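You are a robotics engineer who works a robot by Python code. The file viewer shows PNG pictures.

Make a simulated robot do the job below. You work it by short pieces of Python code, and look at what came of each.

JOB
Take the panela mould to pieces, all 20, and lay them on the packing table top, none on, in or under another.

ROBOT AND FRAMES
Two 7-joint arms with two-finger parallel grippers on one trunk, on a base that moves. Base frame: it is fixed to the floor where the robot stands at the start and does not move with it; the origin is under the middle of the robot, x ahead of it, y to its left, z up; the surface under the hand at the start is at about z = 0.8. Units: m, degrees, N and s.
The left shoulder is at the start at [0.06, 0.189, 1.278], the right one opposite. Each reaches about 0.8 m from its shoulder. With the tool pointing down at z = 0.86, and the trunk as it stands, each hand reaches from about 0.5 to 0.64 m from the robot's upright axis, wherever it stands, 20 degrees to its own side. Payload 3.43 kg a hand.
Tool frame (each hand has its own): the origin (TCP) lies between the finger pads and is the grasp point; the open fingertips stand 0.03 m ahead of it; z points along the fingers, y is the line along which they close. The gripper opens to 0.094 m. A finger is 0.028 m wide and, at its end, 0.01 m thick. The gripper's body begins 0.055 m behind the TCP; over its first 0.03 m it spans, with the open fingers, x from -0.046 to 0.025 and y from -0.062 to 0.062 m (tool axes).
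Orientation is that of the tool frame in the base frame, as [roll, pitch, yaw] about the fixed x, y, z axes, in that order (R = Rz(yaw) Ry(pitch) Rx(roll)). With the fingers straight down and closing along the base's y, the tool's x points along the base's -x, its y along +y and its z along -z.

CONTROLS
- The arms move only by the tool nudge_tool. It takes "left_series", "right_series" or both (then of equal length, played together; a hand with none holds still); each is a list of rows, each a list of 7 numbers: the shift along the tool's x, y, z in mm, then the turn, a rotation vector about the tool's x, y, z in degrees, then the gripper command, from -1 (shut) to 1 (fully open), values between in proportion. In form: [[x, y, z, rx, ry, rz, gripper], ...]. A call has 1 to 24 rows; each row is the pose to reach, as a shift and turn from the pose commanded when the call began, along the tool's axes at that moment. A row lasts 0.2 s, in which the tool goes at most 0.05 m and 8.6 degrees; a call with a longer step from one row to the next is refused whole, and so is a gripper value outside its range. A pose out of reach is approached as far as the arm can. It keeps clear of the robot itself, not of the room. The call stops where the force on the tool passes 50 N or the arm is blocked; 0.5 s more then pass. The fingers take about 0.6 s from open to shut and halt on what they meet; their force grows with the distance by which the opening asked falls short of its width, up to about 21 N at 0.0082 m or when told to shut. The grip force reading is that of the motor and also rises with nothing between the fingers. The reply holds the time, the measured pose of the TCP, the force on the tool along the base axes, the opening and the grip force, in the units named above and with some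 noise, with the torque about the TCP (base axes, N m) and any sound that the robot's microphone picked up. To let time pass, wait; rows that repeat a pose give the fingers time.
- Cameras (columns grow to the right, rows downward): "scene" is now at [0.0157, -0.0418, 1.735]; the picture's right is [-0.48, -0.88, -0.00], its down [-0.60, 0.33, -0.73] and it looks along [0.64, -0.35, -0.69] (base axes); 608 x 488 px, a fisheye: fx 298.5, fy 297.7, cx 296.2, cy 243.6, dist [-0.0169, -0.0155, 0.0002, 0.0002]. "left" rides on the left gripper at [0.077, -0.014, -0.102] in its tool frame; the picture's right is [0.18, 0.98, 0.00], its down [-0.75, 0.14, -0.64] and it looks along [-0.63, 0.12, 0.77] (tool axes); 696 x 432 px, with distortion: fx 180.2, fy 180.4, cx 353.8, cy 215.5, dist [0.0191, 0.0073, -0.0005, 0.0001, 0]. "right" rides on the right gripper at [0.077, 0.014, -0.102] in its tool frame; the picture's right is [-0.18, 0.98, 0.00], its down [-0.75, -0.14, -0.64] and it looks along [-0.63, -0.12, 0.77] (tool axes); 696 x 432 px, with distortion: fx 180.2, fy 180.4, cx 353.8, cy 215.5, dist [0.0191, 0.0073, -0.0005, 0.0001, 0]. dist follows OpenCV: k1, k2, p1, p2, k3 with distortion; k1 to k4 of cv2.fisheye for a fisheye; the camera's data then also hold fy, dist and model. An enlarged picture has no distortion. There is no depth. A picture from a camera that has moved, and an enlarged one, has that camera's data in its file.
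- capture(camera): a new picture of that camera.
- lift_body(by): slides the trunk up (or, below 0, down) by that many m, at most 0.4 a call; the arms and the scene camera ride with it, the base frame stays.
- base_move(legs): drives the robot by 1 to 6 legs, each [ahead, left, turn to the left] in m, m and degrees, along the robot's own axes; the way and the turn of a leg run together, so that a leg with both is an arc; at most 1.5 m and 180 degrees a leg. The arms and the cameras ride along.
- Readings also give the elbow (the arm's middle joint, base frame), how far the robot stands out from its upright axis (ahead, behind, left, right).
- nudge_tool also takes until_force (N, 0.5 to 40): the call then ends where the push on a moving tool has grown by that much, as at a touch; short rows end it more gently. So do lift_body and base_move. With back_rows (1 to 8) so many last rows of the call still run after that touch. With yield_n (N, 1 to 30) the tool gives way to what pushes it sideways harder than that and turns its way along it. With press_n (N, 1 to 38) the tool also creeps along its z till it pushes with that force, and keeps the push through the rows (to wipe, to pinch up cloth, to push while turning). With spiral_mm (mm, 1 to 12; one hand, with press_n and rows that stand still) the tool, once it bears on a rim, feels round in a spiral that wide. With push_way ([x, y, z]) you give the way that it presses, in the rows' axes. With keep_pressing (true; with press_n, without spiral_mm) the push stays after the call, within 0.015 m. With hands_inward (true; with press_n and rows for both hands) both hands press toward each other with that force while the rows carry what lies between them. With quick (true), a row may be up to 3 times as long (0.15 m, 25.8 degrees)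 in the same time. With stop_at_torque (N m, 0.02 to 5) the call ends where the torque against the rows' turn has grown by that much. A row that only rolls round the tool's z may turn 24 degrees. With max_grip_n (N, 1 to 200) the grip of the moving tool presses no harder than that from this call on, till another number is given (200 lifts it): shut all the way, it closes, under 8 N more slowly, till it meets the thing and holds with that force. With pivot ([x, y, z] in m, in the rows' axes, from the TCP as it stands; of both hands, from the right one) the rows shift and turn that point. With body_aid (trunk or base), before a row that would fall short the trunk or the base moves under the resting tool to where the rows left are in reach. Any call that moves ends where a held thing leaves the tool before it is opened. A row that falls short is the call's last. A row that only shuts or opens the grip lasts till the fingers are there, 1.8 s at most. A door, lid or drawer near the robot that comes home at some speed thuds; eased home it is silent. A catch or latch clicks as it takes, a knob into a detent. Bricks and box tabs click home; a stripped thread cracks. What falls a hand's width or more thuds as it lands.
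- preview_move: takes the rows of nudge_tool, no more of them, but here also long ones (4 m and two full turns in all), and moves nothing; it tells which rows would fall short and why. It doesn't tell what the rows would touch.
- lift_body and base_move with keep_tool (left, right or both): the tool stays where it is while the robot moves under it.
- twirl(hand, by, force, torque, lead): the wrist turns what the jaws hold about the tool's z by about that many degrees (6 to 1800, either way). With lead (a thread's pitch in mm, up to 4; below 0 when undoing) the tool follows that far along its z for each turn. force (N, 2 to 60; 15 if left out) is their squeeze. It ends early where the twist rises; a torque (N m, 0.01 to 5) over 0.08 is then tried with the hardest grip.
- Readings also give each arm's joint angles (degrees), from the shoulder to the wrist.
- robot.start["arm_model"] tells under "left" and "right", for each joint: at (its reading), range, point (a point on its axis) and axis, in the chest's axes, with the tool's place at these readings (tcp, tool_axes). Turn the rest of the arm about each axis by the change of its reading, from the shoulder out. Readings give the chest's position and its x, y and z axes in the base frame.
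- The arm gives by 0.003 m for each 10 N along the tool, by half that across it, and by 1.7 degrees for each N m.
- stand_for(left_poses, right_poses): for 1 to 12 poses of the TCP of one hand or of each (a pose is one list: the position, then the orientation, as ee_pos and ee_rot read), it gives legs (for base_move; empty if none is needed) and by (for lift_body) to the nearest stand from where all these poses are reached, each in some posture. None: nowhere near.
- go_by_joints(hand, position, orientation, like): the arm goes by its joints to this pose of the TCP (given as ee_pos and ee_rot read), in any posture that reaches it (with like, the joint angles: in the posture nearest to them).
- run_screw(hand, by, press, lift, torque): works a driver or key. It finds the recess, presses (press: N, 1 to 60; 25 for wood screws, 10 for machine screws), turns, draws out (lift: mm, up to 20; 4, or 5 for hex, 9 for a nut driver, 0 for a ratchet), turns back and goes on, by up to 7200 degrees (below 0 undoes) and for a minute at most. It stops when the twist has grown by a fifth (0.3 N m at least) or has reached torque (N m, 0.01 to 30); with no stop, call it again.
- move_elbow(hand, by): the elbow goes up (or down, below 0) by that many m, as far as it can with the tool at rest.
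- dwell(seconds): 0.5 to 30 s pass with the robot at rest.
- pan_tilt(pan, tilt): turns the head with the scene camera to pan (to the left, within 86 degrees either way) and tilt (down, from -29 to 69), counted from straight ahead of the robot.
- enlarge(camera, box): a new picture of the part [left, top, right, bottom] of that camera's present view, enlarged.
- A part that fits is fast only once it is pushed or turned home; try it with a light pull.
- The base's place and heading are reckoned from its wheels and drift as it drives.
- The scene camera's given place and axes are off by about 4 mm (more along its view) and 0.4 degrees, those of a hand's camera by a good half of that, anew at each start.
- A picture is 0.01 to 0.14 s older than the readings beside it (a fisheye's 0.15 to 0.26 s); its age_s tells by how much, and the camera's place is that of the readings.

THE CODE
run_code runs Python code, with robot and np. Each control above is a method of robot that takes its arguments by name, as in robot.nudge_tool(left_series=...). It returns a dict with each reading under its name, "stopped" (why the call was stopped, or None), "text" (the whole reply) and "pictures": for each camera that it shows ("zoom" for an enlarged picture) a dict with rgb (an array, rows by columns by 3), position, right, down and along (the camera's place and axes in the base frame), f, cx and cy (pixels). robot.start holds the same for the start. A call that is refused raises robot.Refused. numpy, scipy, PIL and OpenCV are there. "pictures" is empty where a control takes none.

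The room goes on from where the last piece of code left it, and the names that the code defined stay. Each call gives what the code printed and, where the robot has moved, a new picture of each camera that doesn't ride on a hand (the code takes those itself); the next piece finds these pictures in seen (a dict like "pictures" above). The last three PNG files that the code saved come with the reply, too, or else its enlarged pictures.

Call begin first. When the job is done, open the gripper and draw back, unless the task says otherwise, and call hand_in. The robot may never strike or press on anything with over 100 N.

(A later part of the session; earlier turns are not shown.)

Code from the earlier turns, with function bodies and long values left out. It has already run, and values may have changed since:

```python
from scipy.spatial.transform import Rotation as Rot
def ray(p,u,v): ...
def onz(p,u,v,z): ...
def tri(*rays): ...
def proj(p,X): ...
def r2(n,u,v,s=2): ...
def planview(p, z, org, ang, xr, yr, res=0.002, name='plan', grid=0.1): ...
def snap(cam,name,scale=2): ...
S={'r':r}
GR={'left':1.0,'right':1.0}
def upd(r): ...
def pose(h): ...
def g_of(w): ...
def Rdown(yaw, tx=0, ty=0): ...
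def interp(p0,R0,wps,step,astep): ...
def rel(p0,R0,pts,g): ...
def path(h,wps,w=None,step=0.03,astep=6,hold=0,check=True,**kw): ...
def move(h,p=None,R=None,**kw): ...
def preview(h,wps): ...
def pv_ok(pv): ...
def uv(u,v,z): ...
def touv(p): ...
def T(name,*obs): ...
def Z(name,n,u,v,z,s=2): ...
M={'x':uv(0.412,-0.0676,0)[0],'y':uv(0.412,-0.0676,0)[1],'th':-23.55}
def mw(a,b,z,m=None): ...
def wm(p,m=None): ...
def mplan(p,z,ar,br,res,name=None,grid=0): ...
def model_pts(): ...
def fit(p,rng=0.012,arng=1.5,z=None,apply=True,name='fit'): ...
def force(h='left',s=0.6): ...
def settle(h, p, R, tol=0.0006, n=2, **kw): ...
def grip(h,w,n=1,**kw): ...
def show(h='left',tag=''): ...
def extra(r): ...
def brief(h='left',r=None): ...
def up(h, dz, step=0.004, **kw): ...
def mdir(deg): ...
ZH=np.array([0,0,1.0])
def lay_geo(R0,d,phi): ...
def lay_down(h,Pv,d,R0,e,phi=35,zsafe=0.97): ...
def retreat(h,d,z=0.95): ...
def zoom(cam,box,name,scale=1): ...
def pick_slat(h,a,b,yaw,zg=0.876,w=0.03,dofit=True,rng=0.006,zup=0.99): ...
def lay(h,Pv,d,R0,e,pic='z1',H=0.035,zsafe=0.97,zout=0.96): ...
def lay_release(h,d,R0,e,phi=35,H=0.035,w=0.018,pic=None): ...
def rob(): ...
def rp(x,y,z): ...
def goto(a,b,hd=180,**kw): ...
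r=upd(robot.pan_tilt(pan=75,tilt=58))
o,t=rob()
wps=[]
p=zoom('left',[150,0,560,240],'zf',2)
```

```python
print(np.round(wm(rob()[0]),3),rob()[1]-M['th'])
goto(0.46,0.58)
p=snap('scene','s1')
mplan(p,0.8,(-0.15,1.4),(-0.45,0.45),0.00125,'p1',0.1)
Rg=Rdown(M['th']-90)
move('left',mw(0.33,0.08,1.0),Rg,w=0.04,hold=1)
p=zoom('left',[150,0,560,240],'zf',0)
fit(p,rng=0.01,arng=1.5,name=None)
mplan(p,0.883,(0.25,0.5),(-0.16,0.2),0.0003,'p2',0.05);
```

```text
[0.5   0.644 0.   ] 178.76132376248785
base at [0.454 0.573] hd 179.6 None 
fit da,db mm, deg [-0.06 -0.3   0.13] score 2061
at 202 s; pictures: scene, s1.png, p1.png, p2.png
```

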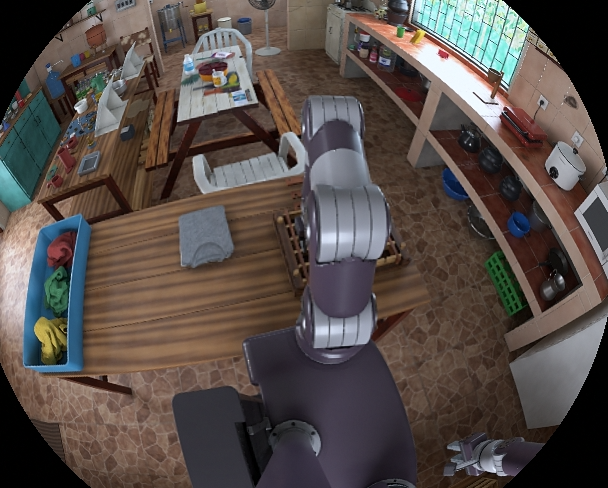

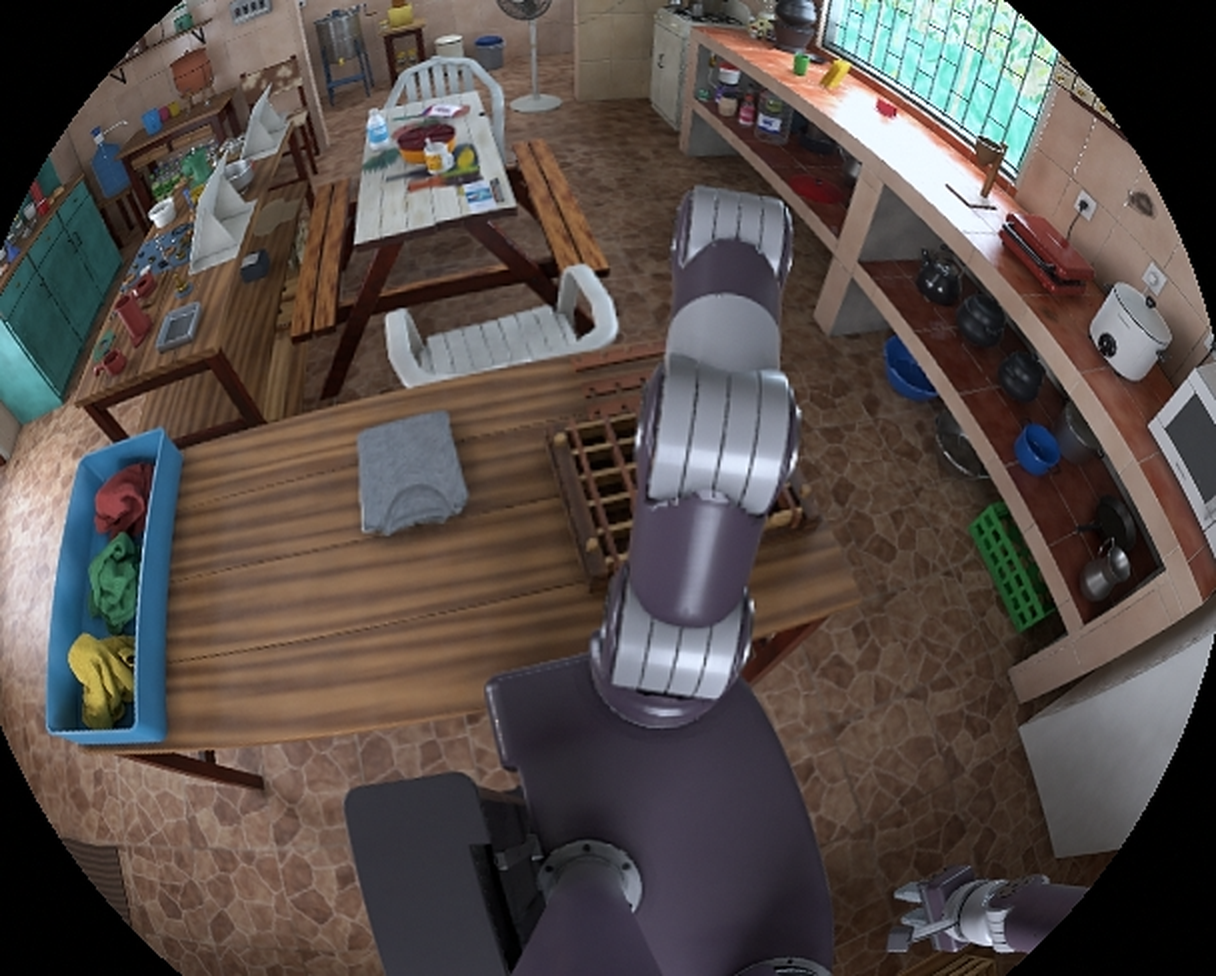

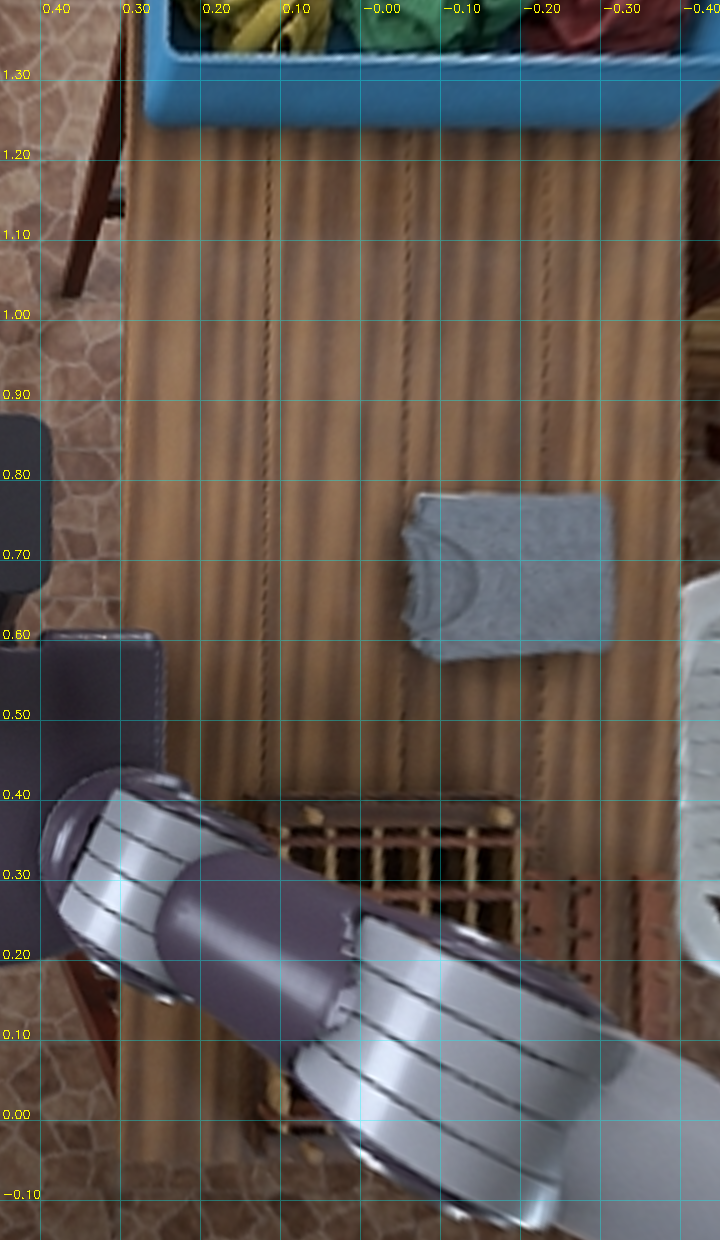

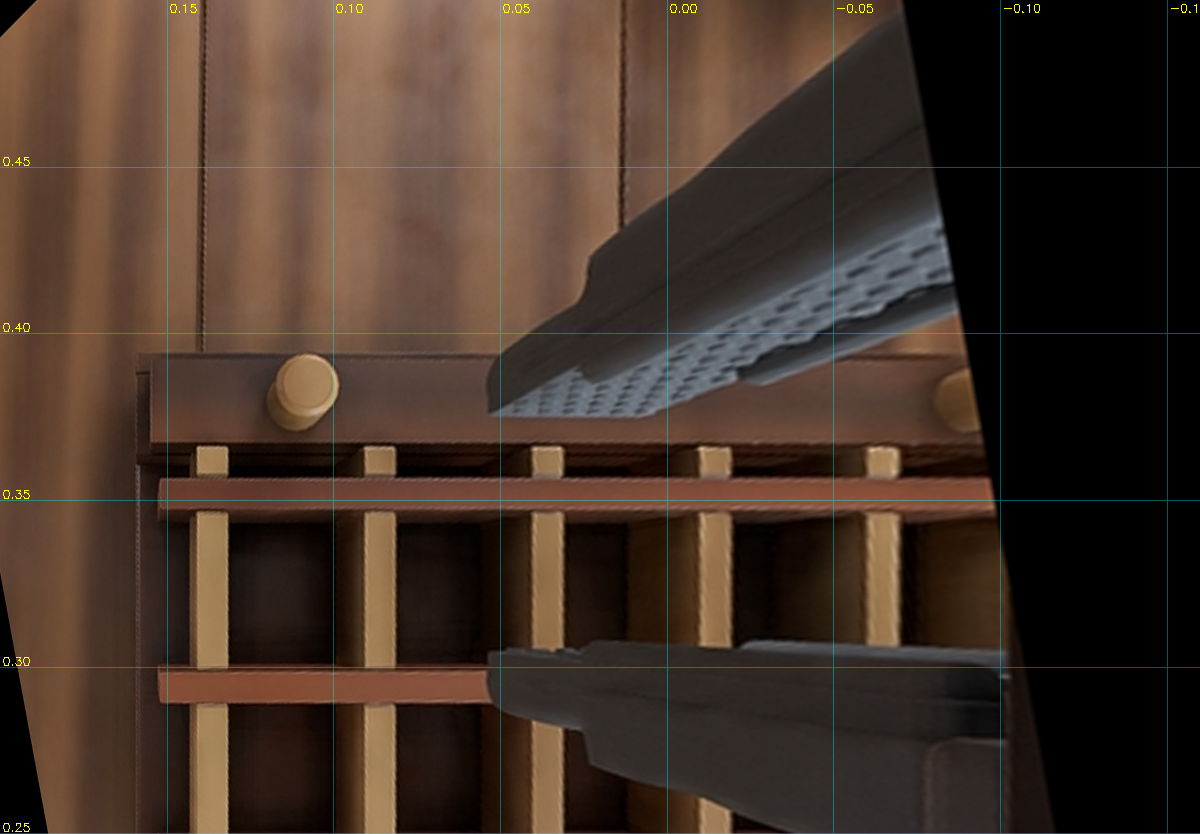

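```python
PA=0.385
def meanF(h='left',n=2):
    Fs=[];Ms=[]
    for i in range(n):
        r=upd(robot.dwell(seconds=0.5)); Fs.append(r[h+'_ft_force']); Ms.append(r[h+'_moment'])
    return np.mean(Fs,0),np.mean(Ms,0)
def recentre(h='left',thr=1.6,n=3):
    for i in range(n):
        F,_=meanF(h); p,R=pose(h); fy=R.inv().apply(F)[1]
        if abs(fy)<thr: break
        dy=float(np.clip(fy*0.35,-2,2))
        print('   fy %.1f -> shift %.1f mm'%(fy,dy))
        upd(robot.nudge_tool(**{h+'_series':[[0,dy,0,0,0,0,GR[h]]]*2}))
Rg=Rdown(M['th']-90)
tg=mw(PA-0.001,0.108-0.001,0.899)
move('left',tg+ZH*0.03,Rg,w=0.036,hold=1); settle('left',tg+ZH*0.03,Rg,tol=0.001,n=1)
r=move('left',tg,Rg,step=0.004,until_force=3); show()
settle('left',tg,Rg,tol=0.001,n=1); show()
zoom('left',[280,100,440,240],'z1',1.5)
grip('left',0.0); show(tag='shut'); recentre(); show()
zoom('left',[280,100,440,240],'z2',1.5);
```

```text
abz [0.3831 0.1063 0.8978] rot [179.7, -0.2, 68.2] Fabz [ 0.4 -0.  -0.6] M [-0.01 -0.01  0.  ] w 0.0362 g 0.0 | stop: None 
 abz [0.3831 0.108  0.8997] rot [179.7, 0.3, 68.2] Fabz [ 0.6 -0.6  0.3] M [ 0.01 -0.02  0.02] w 0.0362 g 0.1 | stop: None 
shut abz [0.383  0.1077 0.8998] rot [179.7, 0.3, 68.2] Fabz [-1.7 -0.1 -0.2] M [-0.02  0.03 -0.01] w 0.0177 g 21.1 | stop: None 
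 abz [0.383  0.1077 0.8998] rot [179.7, 0.3, 68.2] Fabz [-1.   0.8  0. ] M [-0.01  0.05  0.01] w 0.0177 g 21.1 | stop: None
at 208 s; pictures: scene, z1.png, z2.png
```

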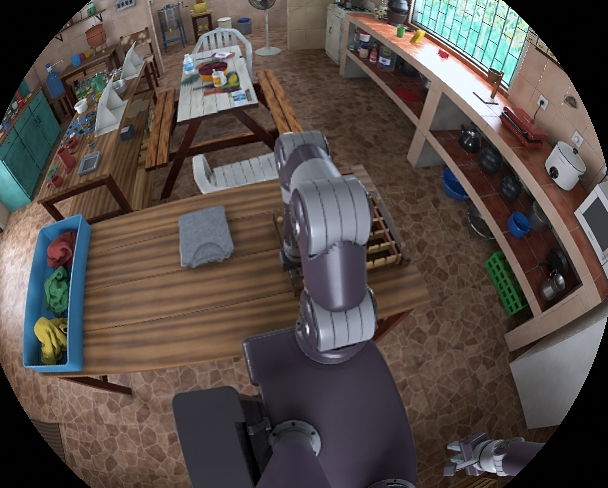

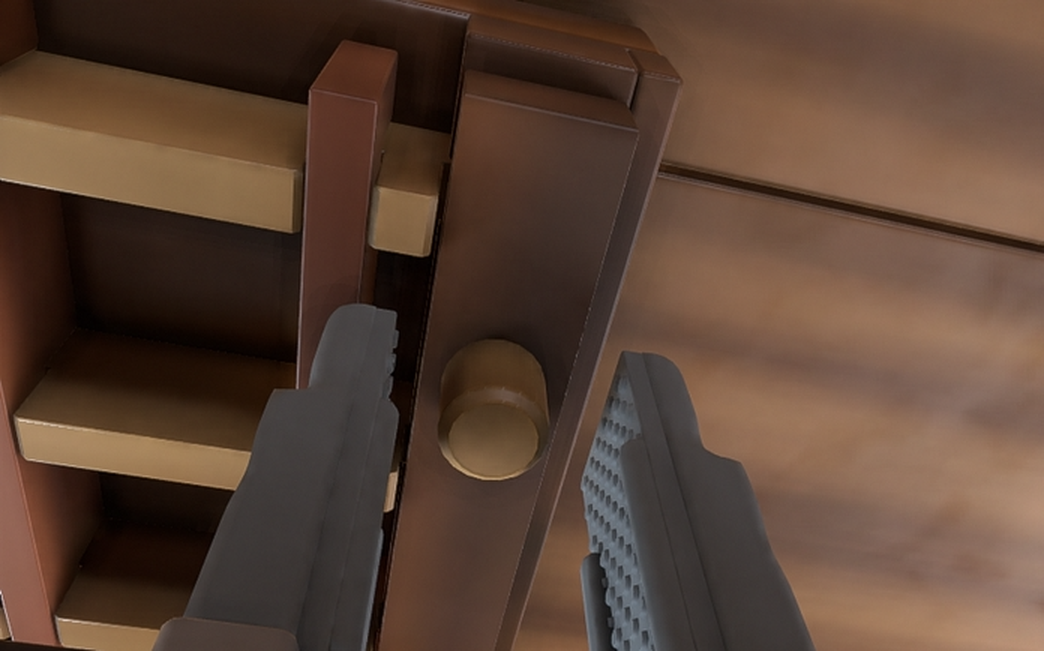

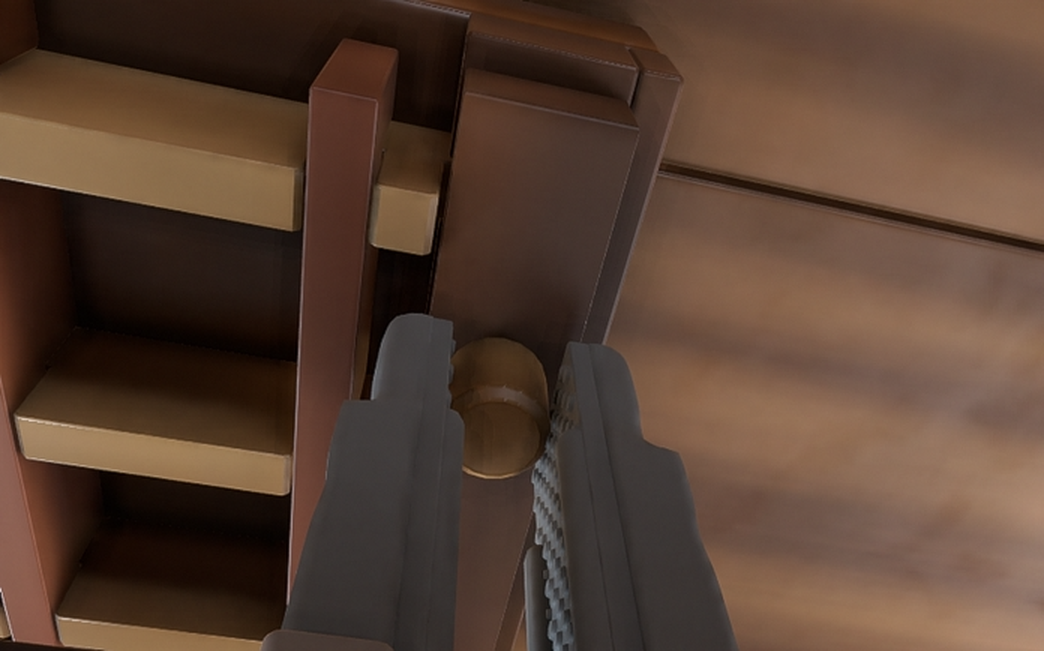

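```python
for k in range(5):
    r=up('left',0.012,step=0.003,until_force=10); show()
    if r['stopped']: break
zoom('left',[280,100,440,240],'z2',1.5);
```

```text
abz [0.3846 0.1074 0.9025] rot [179.8, 0.3, 68.3] Fabz [-1.2  0.5  4.4] M [ 0.03  0.07 -0.04] w 0.0177 g 21.1 | stop: stopped in row 3 (left hand): the force on the tool changed by as much as was asked; the c
at 210 s; pictures: scene, z2.png
```

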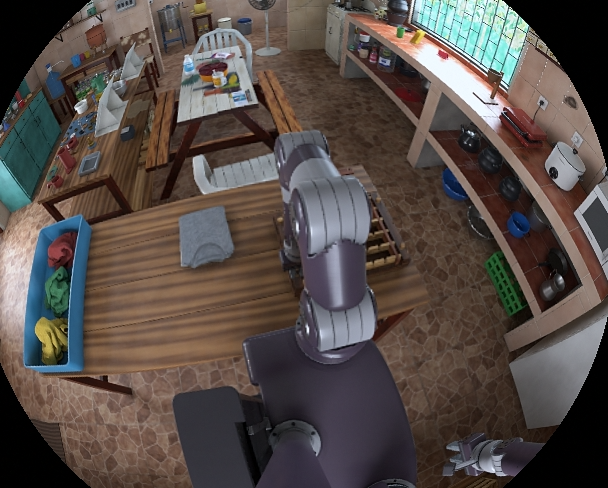

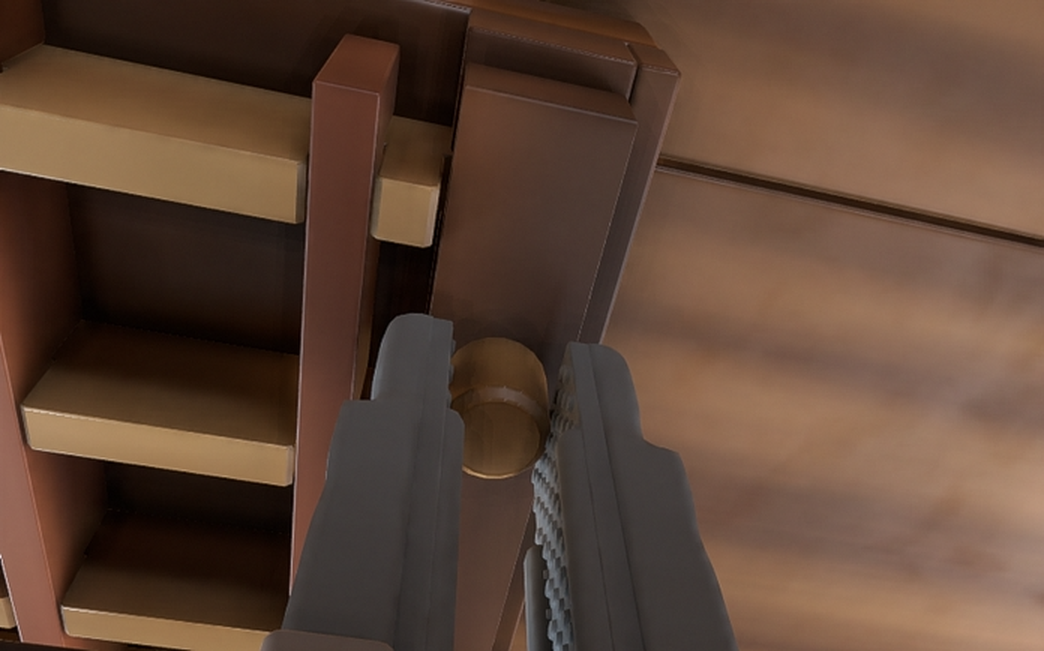

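```python
def twistup(h,dz,deg,n,**kw):
    rows=[[0,0,-dz*1000*i/n,0,0,deg*i/n,GR[h]] for i in range(1,n+1)]
    return upd(robot.nudge_tool(**{h+'_series':rows},**kw))
for k in range(4):
    r=twistup('left',0.003,8,3,until_force=14); show()
    if r['stopped']: break
zoom('left',[230,60,490,240],'z2',1.5);
```

```text
abz [0.3842 0.1075 0.9026] rot [179.6, 0.3, 60.2] Fabz [ 2.9 -0.3 -1.6] M [-0.06 -0.17  0.04] w 0.0177 g 21.0 | stop: None 
 abz [0.3846 0.1058 0.904 ] rot [-180.0, 0.0, 52.3] Fabz [ 1.8 -1.  -9.7] M [-0.03 -0.07 -0.01] w 0.0177 g 20.7 | stop: None 
 abz [0.3841 0.1067 0.9071] rot [180.0, -0.2, 44.1] Fabz [  3.1   0.3 -10.8] M [ 0.04 -0.09 -0.01] w 0.0177 g 20.9 | stop: None 
 abz [0.3845 0.1073 0.91  ] rot [180.0, 0.6, 36.2] Fabz [-0.1 -0.8 -9.2] M [-0.    0.01  0.01] w 0.0177 g 21.6 | stop: None
at 214 s; pictures: scene, z2.png
```

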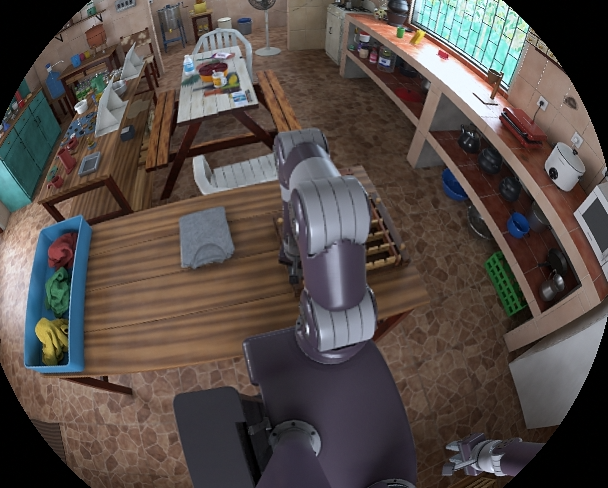

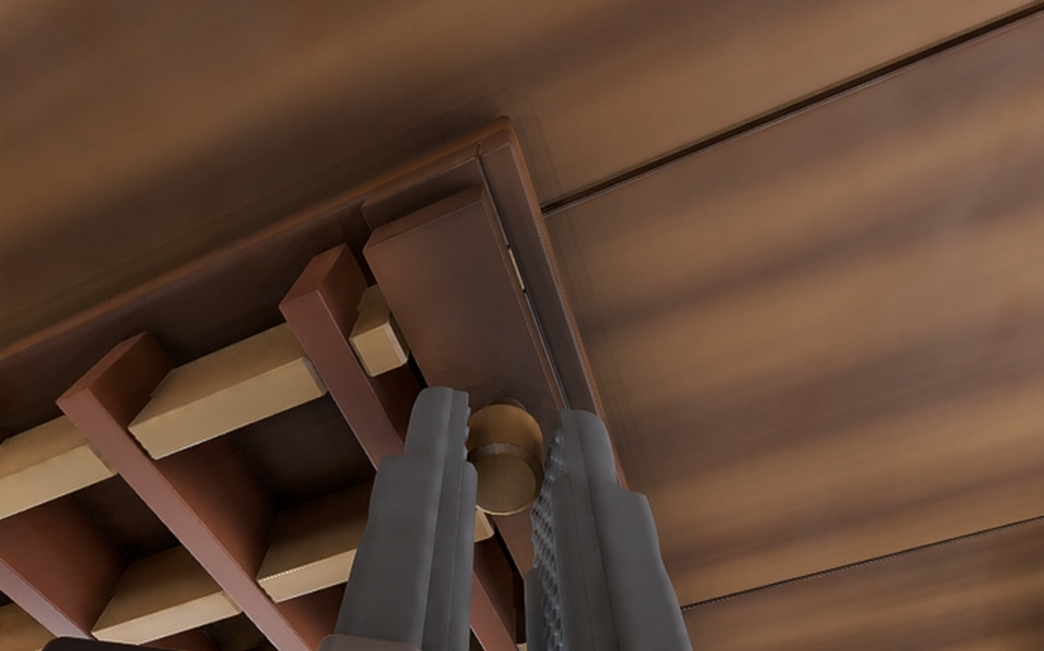

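```python
for k in range(8):
    r=twistup('left',0.006,-4,3,until_force=8); show()
    if r['stopped']: break
zoom('left',[280,100,440,240],'z2',1.5);
```

```text
abz [0.3839 0.1067 0.9182] rot [179.9, 0.2, 40.0] Fabz [-0.7 -1.  -1.6] M [-0.03  0.05  0.02] w 0.0177 g 20.9 | stop: None 
 abz [0.385  0.1075 0.9244] rot [179.9, 0.2, 44.2] Fabz [-0.3  0.2  0. ] M [-0.01  0.04  0.  ] w 0.0177 g 21.3 | stop: None ['heard: pop']
 abz [0.3843 0.1066 0.931 ] rot [179.9, 0.1, 48.2] Fabz [-0.7  0.1  0.1] M [-0.02  0.01  0.01] w 0.0177 g 21.2 | stop: None 
 abz [0.3829 0.1072 0.9365] rot [179.8, 0.3, 52.0] Fabz [-0.6 -0.1 -0.8] M [0.02 0.01 0.  ] w 0.0177 g 20.8 | stop: None 
 abz [0.3828 0.1078 0.943 ] rot [179.8, 0.0, 56.1] Fabz [ 0.2 -0.5 -1. ] M [ 0.01 -0.01 -0.01] w 0.0177 g 20.8 | stop: None 
 abz [0.3834 0.1069 0.9499] rot [179.9, 0.0, 60.0] Fabz [ 0.3 -0.3  0.2] M [0.01 0.01 0.02] w 0.0177 g 20.6 | stop: None 
 abz [0.3836 0.1072 0.9546] rot [179.9, 0.3, 64.2] Fabz [-0.3  0.1 -0.3] M [ 0.   -0.01  0.  ] w 0.0177 g 20.3 | stop: None 
 abz [0.3841 0.1072 0.9613] rot [179.9, 0.1, 68.0] Fabz [ 0.3  0.1 -0.4] M [-0.02 -0.01 -0.01] w 0.0177 g 21.4 | stop: None
at 222 s; pictures: scene, z2.png
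```

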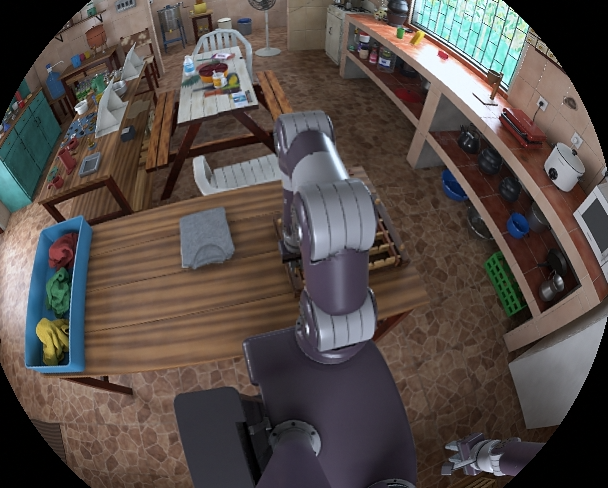

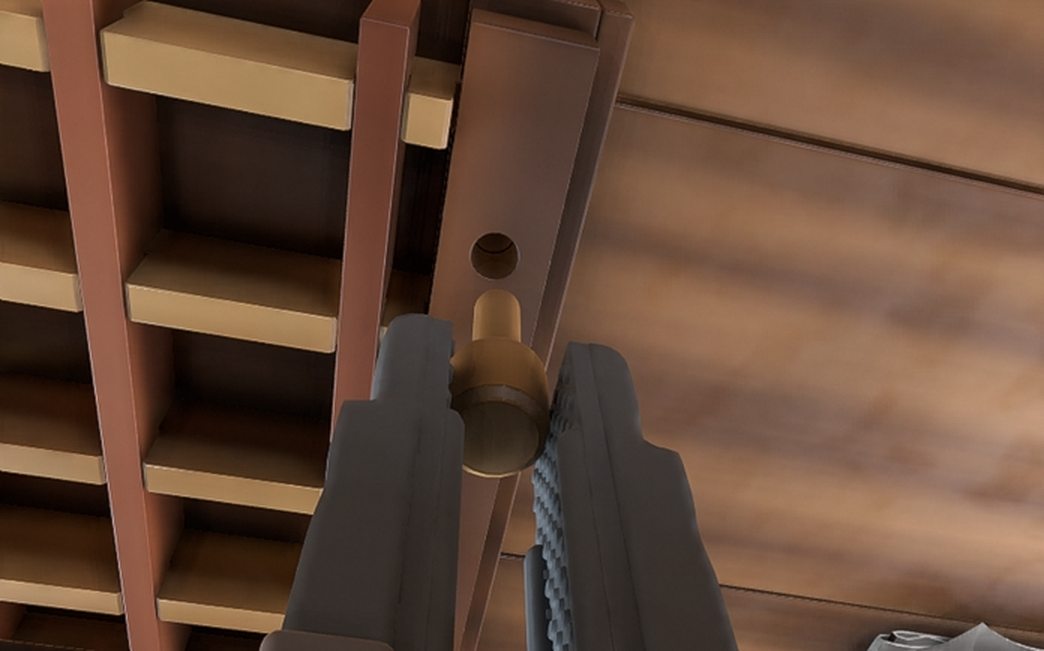

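```python
up('left',0.02,step=0.02)
move('left',mw(0.50,-0.11,0.97),Rg)
move('left',mw(0.50,-0.11,0.895),Rg,step=0.02)
r=up('left',-0.045,step=0.002,until_force=2); show()
zoom('left',[280,100,440,240],'z2',1.5)
up('left',0.03,step=0.015); show()
```

```text
abz [ 0.501  -0.1093  0.8694] rot [179.8, -0.3, 67.9] Fabz [-0.6  1.7  0.9] M [-0.04  0.02  0.  ] w 0.0177 g 20.8 | stop: stopped in row 15 (left hand): the force on the tool changed by as much as was asked; the  
 abz [ 0.4986 -0.1102  0.8979] rot [179.8, -0.2, 67.9] Fabz [-0.1  0.4 -0.1] M [0.03 0.02 0.03] w 0.0177 g 20.1 | stop: None
at 231 s; pictures: scene, z2.png
```

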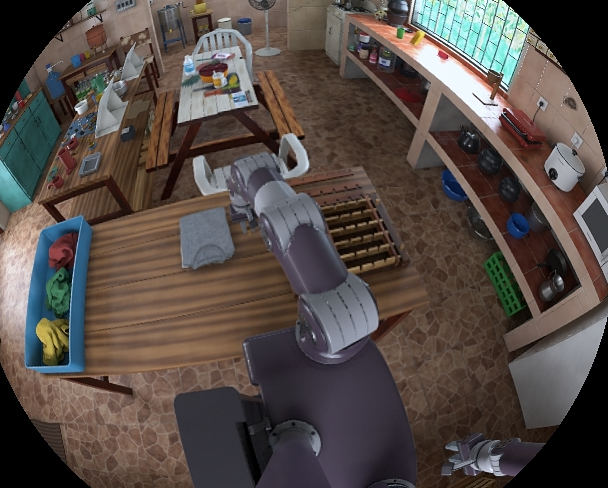

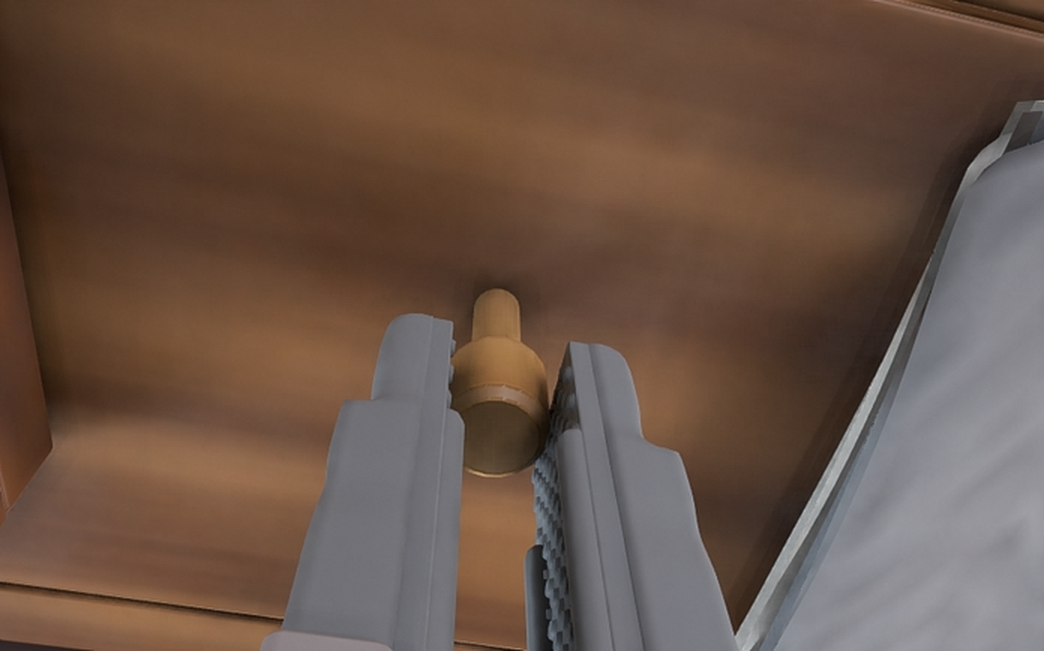

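```python
def lay_peg(h,a,b,yaw=-90,th=42,e=0.0694,zsafe=0.95,pic='z1'):
    # (a,b): where the head shall lie
    R=Rdown(M['th']+yaw,0,-th); zt=R.apply([0,0,1]); fw=mdir(yaw)
    gp=0.025; L=e-gp
    hz=0.8+0.002+0.014*np.sin(np.radians(th))+(0.03-gp)*np.cos(np.radians(th))
    be1=np.arcsin((hz-0.805)/L)
    tip=mw(a,b,0.805)+fw*L*np.cos(be1)
    def tcp(be): return tip-fw*L*np.cos(be)+ZH*L*np.sin(be)-zt*gp
    be0=np.radians(90-th)
    t0=tcp(be0)+ZH*0.004; hi=t0.copy(); hi[2]=zsafe
    path(h,[(hi,R),(t0,R)],step=0.02,hold=1)
    settle(h,t0,R,tol=0.001,n=1); show(h,'over')
    grip(h,0.0,n=2,max_grip_n=6)
    r=path(h,[(tcp(x),R) for x in np.linspace(be0,be1,10)],step=0.004,until_force=7); show(h,'down')
    if pic: zoom(h,[280,100,440,260],pic,1.5)
    return r
lay_peg('left',0.50,-0.11,zsafe=0.92);
```

```text
over abz [ 0.5012 -0.108   0.8598] rot [-179.8, 42.1, 68.2] Fabz [-0.4  0.4 -0.3] M [0.   0.   0.01] w 0.0177 g 21.0 | stop: None 
down abz [ 0.4981 -0.0927  0.8334] rot [179.6, 42.2, 67.9] Fabz [-0.2 -0.9  1.2] M [-0.02 -0.05  0.04] w 0.0183 g 6.2 | stop: None
at 238 s; pictures: scene, z1.png
```

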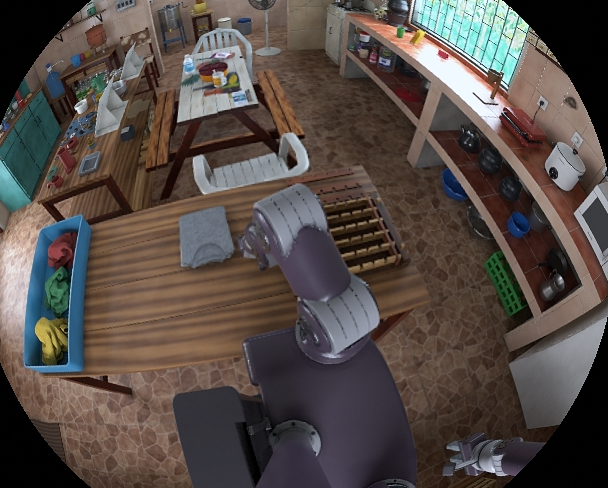

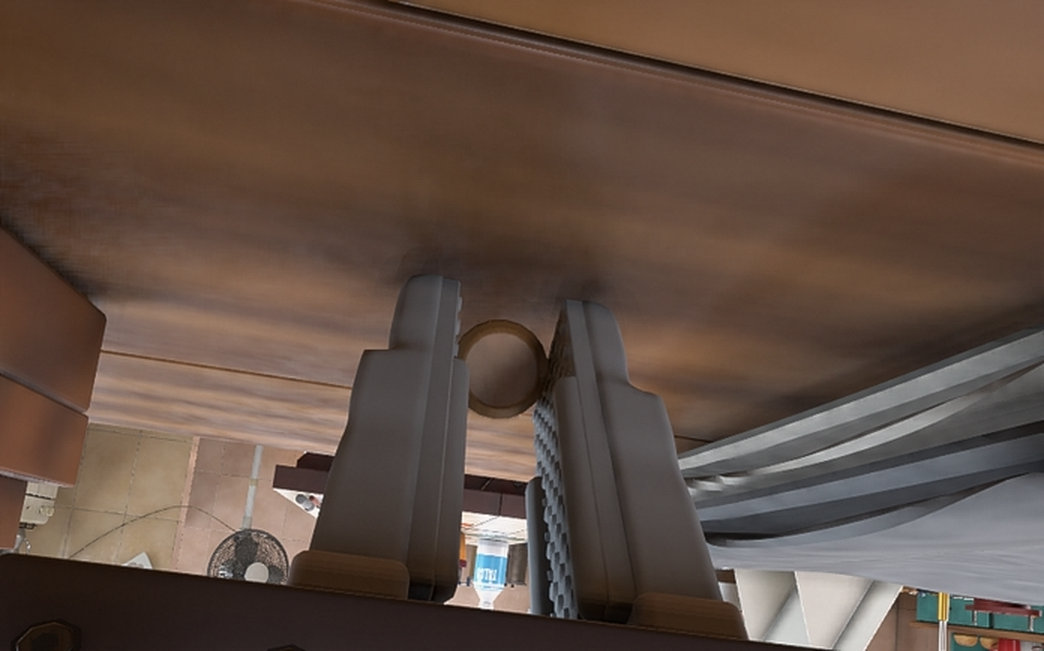

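```python
def peg_release(h='left',pic='z1',zout=0.95):
    grip(h,0.024,n=3); upd(robot.dwell(seconds=1.5))
    if pic: zoom(h,[280,100,440,260],pic,1.5)
    grip(h,0.034,n=3,max_grip_n=200)
    up(h,0.03,step=0.006)
    p,R=pose(h); p[2]=zout
    move(h,p,R,step=0.02)
peg_release()
move('left',mw(0.50,-0.06,0.98),Rdown(M['th']-90),hold=1)
zoom('left',[200,0,500,240],'z2',1.5)
upd(robot.dwell(seconds=3))
zoom('left',[200,0,500,240],'z3',1.5);
```

```text
Traceback (most recent call last):
  File "code41", line 10, in <module>
    move('left',mw(0.50,-0.06,0.98),Rdown(M['th']-90),hold=1)
    ~~~~^^^^^^^^^^^^^^^^^^^^^^^^^^^^^^^^^^^^^^^^^^^^^^^^^^^^^
  File "code7", line 46, in move
    return path(h,[(p0 if p is None else p,R0 if R is None else R)],**kw)
  File "code7", line 39, in path
    if not pv_ok(pv): raise RuntimeError('preview: '+pv['text'])
                      ^^^^^^^^^^^^^^^^^^^^^^^^^^^^^^^^^^^^^^^^^^
RuntimeError: preview: left hand would fall short: row 5 (row 5: the arm can't take that pose from this posture; short by 0.005 m and 5.0 degrees; another posture of the arm reaches the last pose; with body_aid the robot looks for a place from which the rows are in reach)
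at 244 s; pictures: scene, z1.png
```

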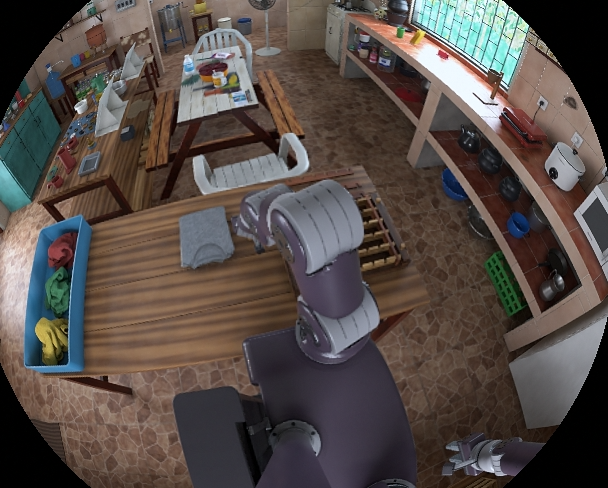

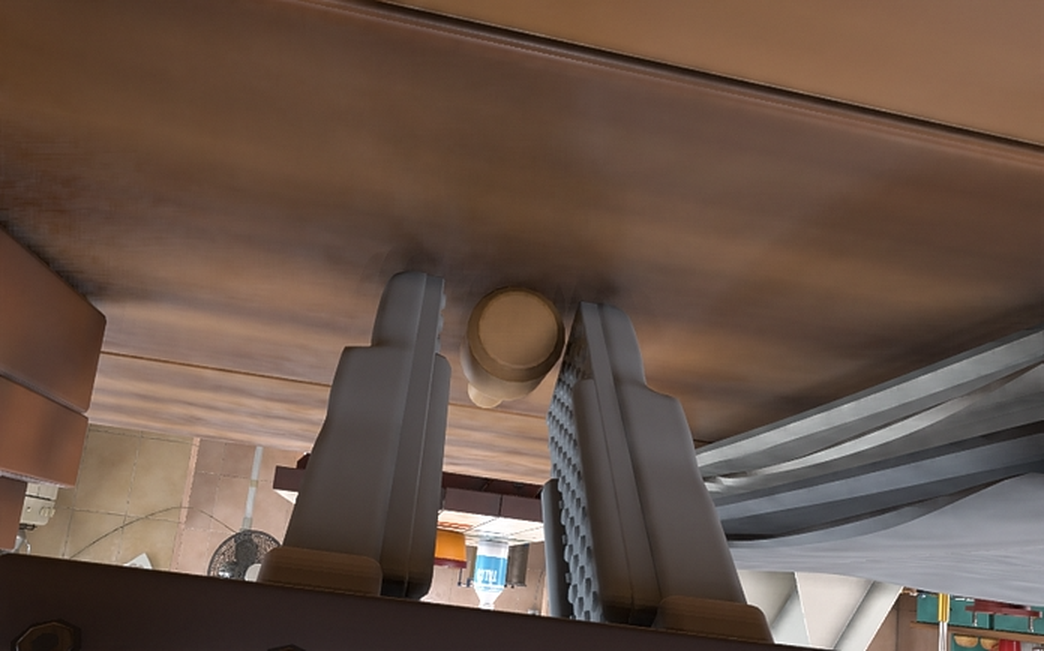

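```python
show(); print(S['r']['left_joint angles'])
zoom('left',[250,0,470,240],'z2',1.5)
for wps in ([(mw(0.50,-0.06,0.98),Rdown(M['th']-90))],[(mw(0.45,-0.1,1.0),Rdown(M['th']-90,0,-42)),(mw(0.45,-0.06,1.0),Rdown(M['th']-90))]):
    p0,R0=pose('left'); pts=interp(p0,R0,wps,0.03,3)
    print(robot.preview_move(left_series=rel(p0,R0,pts,GR['left']))['text'])
```

```text
abz [ 0.4993 -0.0918  0.9516] rot [179.6, 41.9, 67.9] Fabz [-0.9 -0.7 -0.5] M [-0.    0.01  0.01] w 0.0346 g 0.1 | stop: None 
[106.7, 27.9, 91.8, 31.9, 139.8, 16.3, -153.3]
every row is in reach
every row is in reach
at 244 s; pictures: scene, z2.png
```

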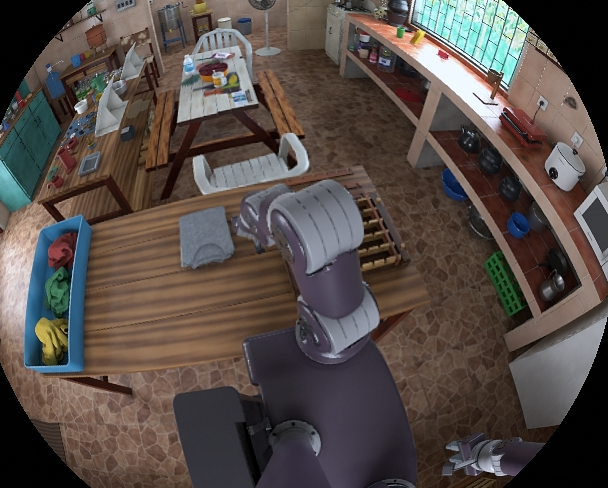

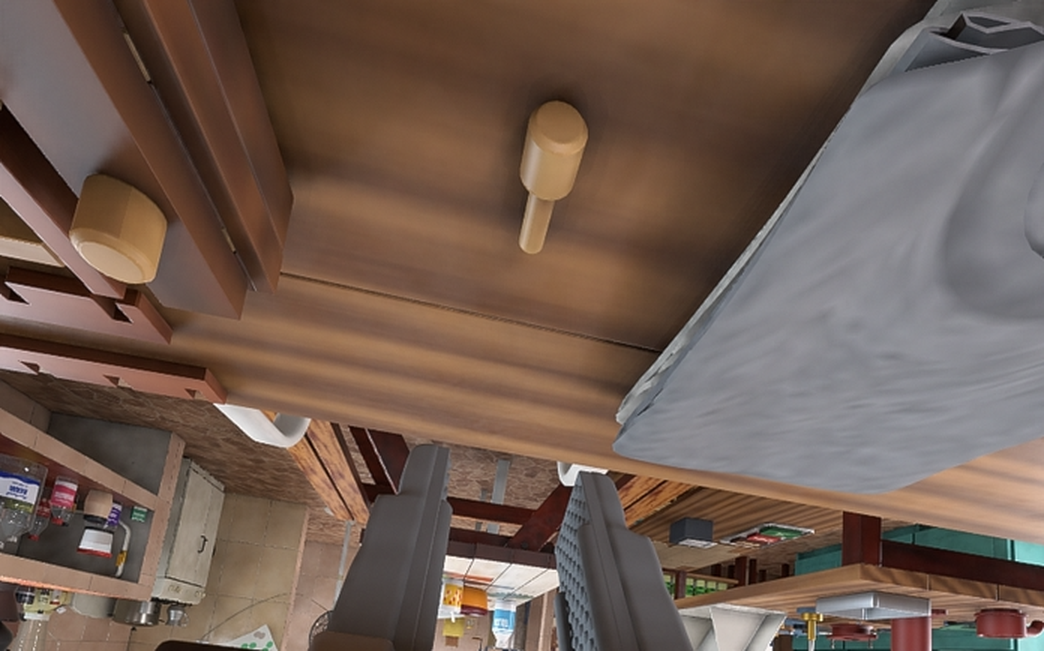

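```python
move('left',mw(0.50,-0.06,0.98),Rdown(M['th']-90),astep=3,hold=1); print(S['r']['left_joint angles'])
p=zoom('left',[200,0,500,240],'z2',0); mplan(p,0.81,(0.35,0.65),(-0.25,0.05),0.0005,'p1',0.05)
upd(robot.dwell(seconds=5))
p=zoom('left',[200,0,500,240],'z3',0); mplan(p,0.81,(0.35,0.65),(-0.25,0.05),0.0005,'p2',0.05);
```

```text
[103.2, 63.8, -5.7, 93.3, 0.3, 28.5, -13.1]
at 254 s; pictures: scene, p1.png, p2.png
```

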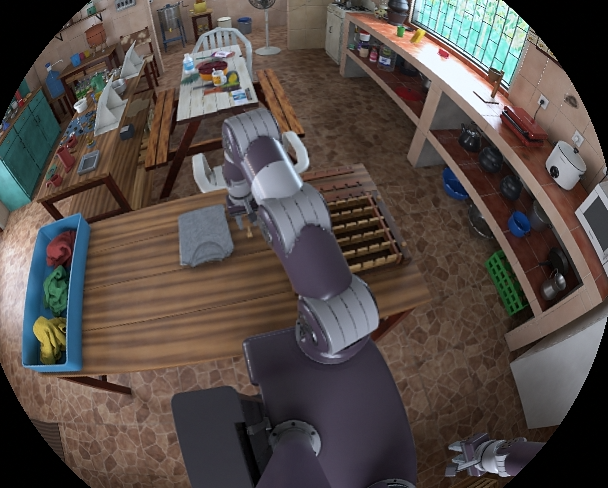

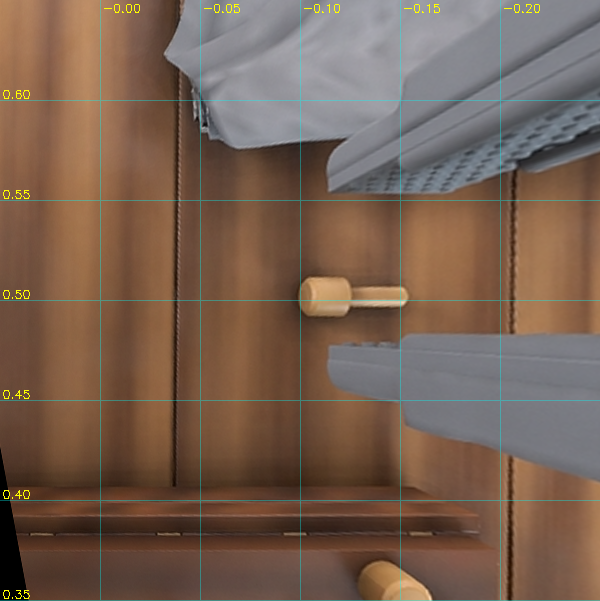

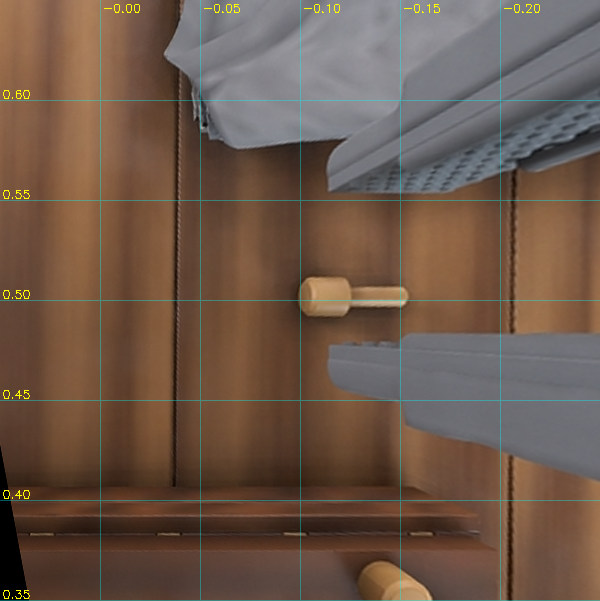

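```python
def pick_peg(h,a,b,yaw=-90,look=None):
    Rg=Rdown(M['th']+yaw)
    la,lb=look or (a+(0.05 if a<0.1 else -0.05),b+0.03)
    move(h,mw(la,lb,0.97),Rg,w=0.036,hold=1,astep=4)
    p=zoom(h,[150,0,560,240],'zf',0); fit(p,rng=0.012,arng=1.5)
    Rg=Rdown(M['th']+yaw)
    tg=mw(a,b,0.899)-mdir(yaw+90)*0.002+mdir(yaw)*0.001
    move(h,tg+ZH*0.03,Rg,hold=1); settle(h,tg+ZH*0.03,Rg,tol=0.001,n=1)
    r=move(h,tg,Rg,step=0.004,until_force=3)
    if r['stopped']: raise RuntimeError('touched')
    settle(h,tg,Rg,tol=0.001,n=1)
    grip(h,0.0,max_grip_n=200); show(h,'shut'); recentre(h)
    if not 0.015<S['r'][h+'_grip_width']<0.021: raise RuntimeError('width')
    z0=pose(h)[0][2]
    for k in range(5):
        r=twistup(h,0.005,8*(1 if k%2==0 else -1),4,until_force=18); show(h)
        if r['stopped'] or r[h+'_ft_force'][2]<-16: raise RuntimeError('tight')
    r=up(h,0.04,step=0.005,until_force=14); show(h)
    if r['stopped']: raise RuntimeError('tight')
    zoom(h,[280,100,440,240],'z2',1.5)
    return z0
goto(0.55,0.575)
z0=pick_peg('left',PA,-0.108); print(z0)
```

```text
base at [0.557 0.577] hd 179.4 None 
fit da,db mm, deg [ 0.9 -0.   0. ] score 1312
shut abz [ 0.383  -0.1109  0.8992] rot [179.8, -0.2, 68.3] Fabz [3.4 0.6 1.6] M [ 0.08 -0.13  0.04] w 0.0178 g 21.1 | stop: None 
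   fy 3.3 -> shift 1.2 mm
 abz [ 0.3829 -0.11    0.9011] rot [179.8, -0.2, 60.4] Fabz [ 1.   0.4 -9.1] M [ 0.05 -0.04 -0.02] w 0.0179 g 20.8 | stop: None 
 abz [ 0.3826 -0.1121  0.9078] rot [179.5, -0.4, 68.2] Fabz [ 0.6  2.  -9.7] M [ 0.02 -0.08  0.  ] w 0.0179 g 20.9 | stop: None 
 abz [ 0.3825 -0.1103  0.918 ] rot [180.0, 0.3, 60.1] Fabz [ 0.2 -0.  -3.7] M [-0.01 -0.05  0.01] w 0.0179 g 21.3 | stop: None 
 abz [ 0.3833 -0.1129  0.9223] rot [179.7, -0.1, 68.1] Fabz [-1.1  0.9  0. ] M [-0.02  0.01 -0.01] w 0.0179 g 20.7 | stop: None ['heard: pop']
 abz [ 0.3809 -0.1123  0.925 ] rot [179.6, -0.3, 60.0] Fabz [-0.3 -0.8 -0.4] M [ 0.01 -0.03  0.02] w 0.0179 g 21.0 | stop: None 
 abz [ 0.3824 -0.11    0.9638] rot [179.6, -0.3, 60.1] Fabz [ 0.1 -0.1 -0.5] M [-0.03  0.03  0.02] w 0.0179 g 21.3 | stop: None 
0.8992
at 275 s; pictures: scene, fit.png, z2.png
```

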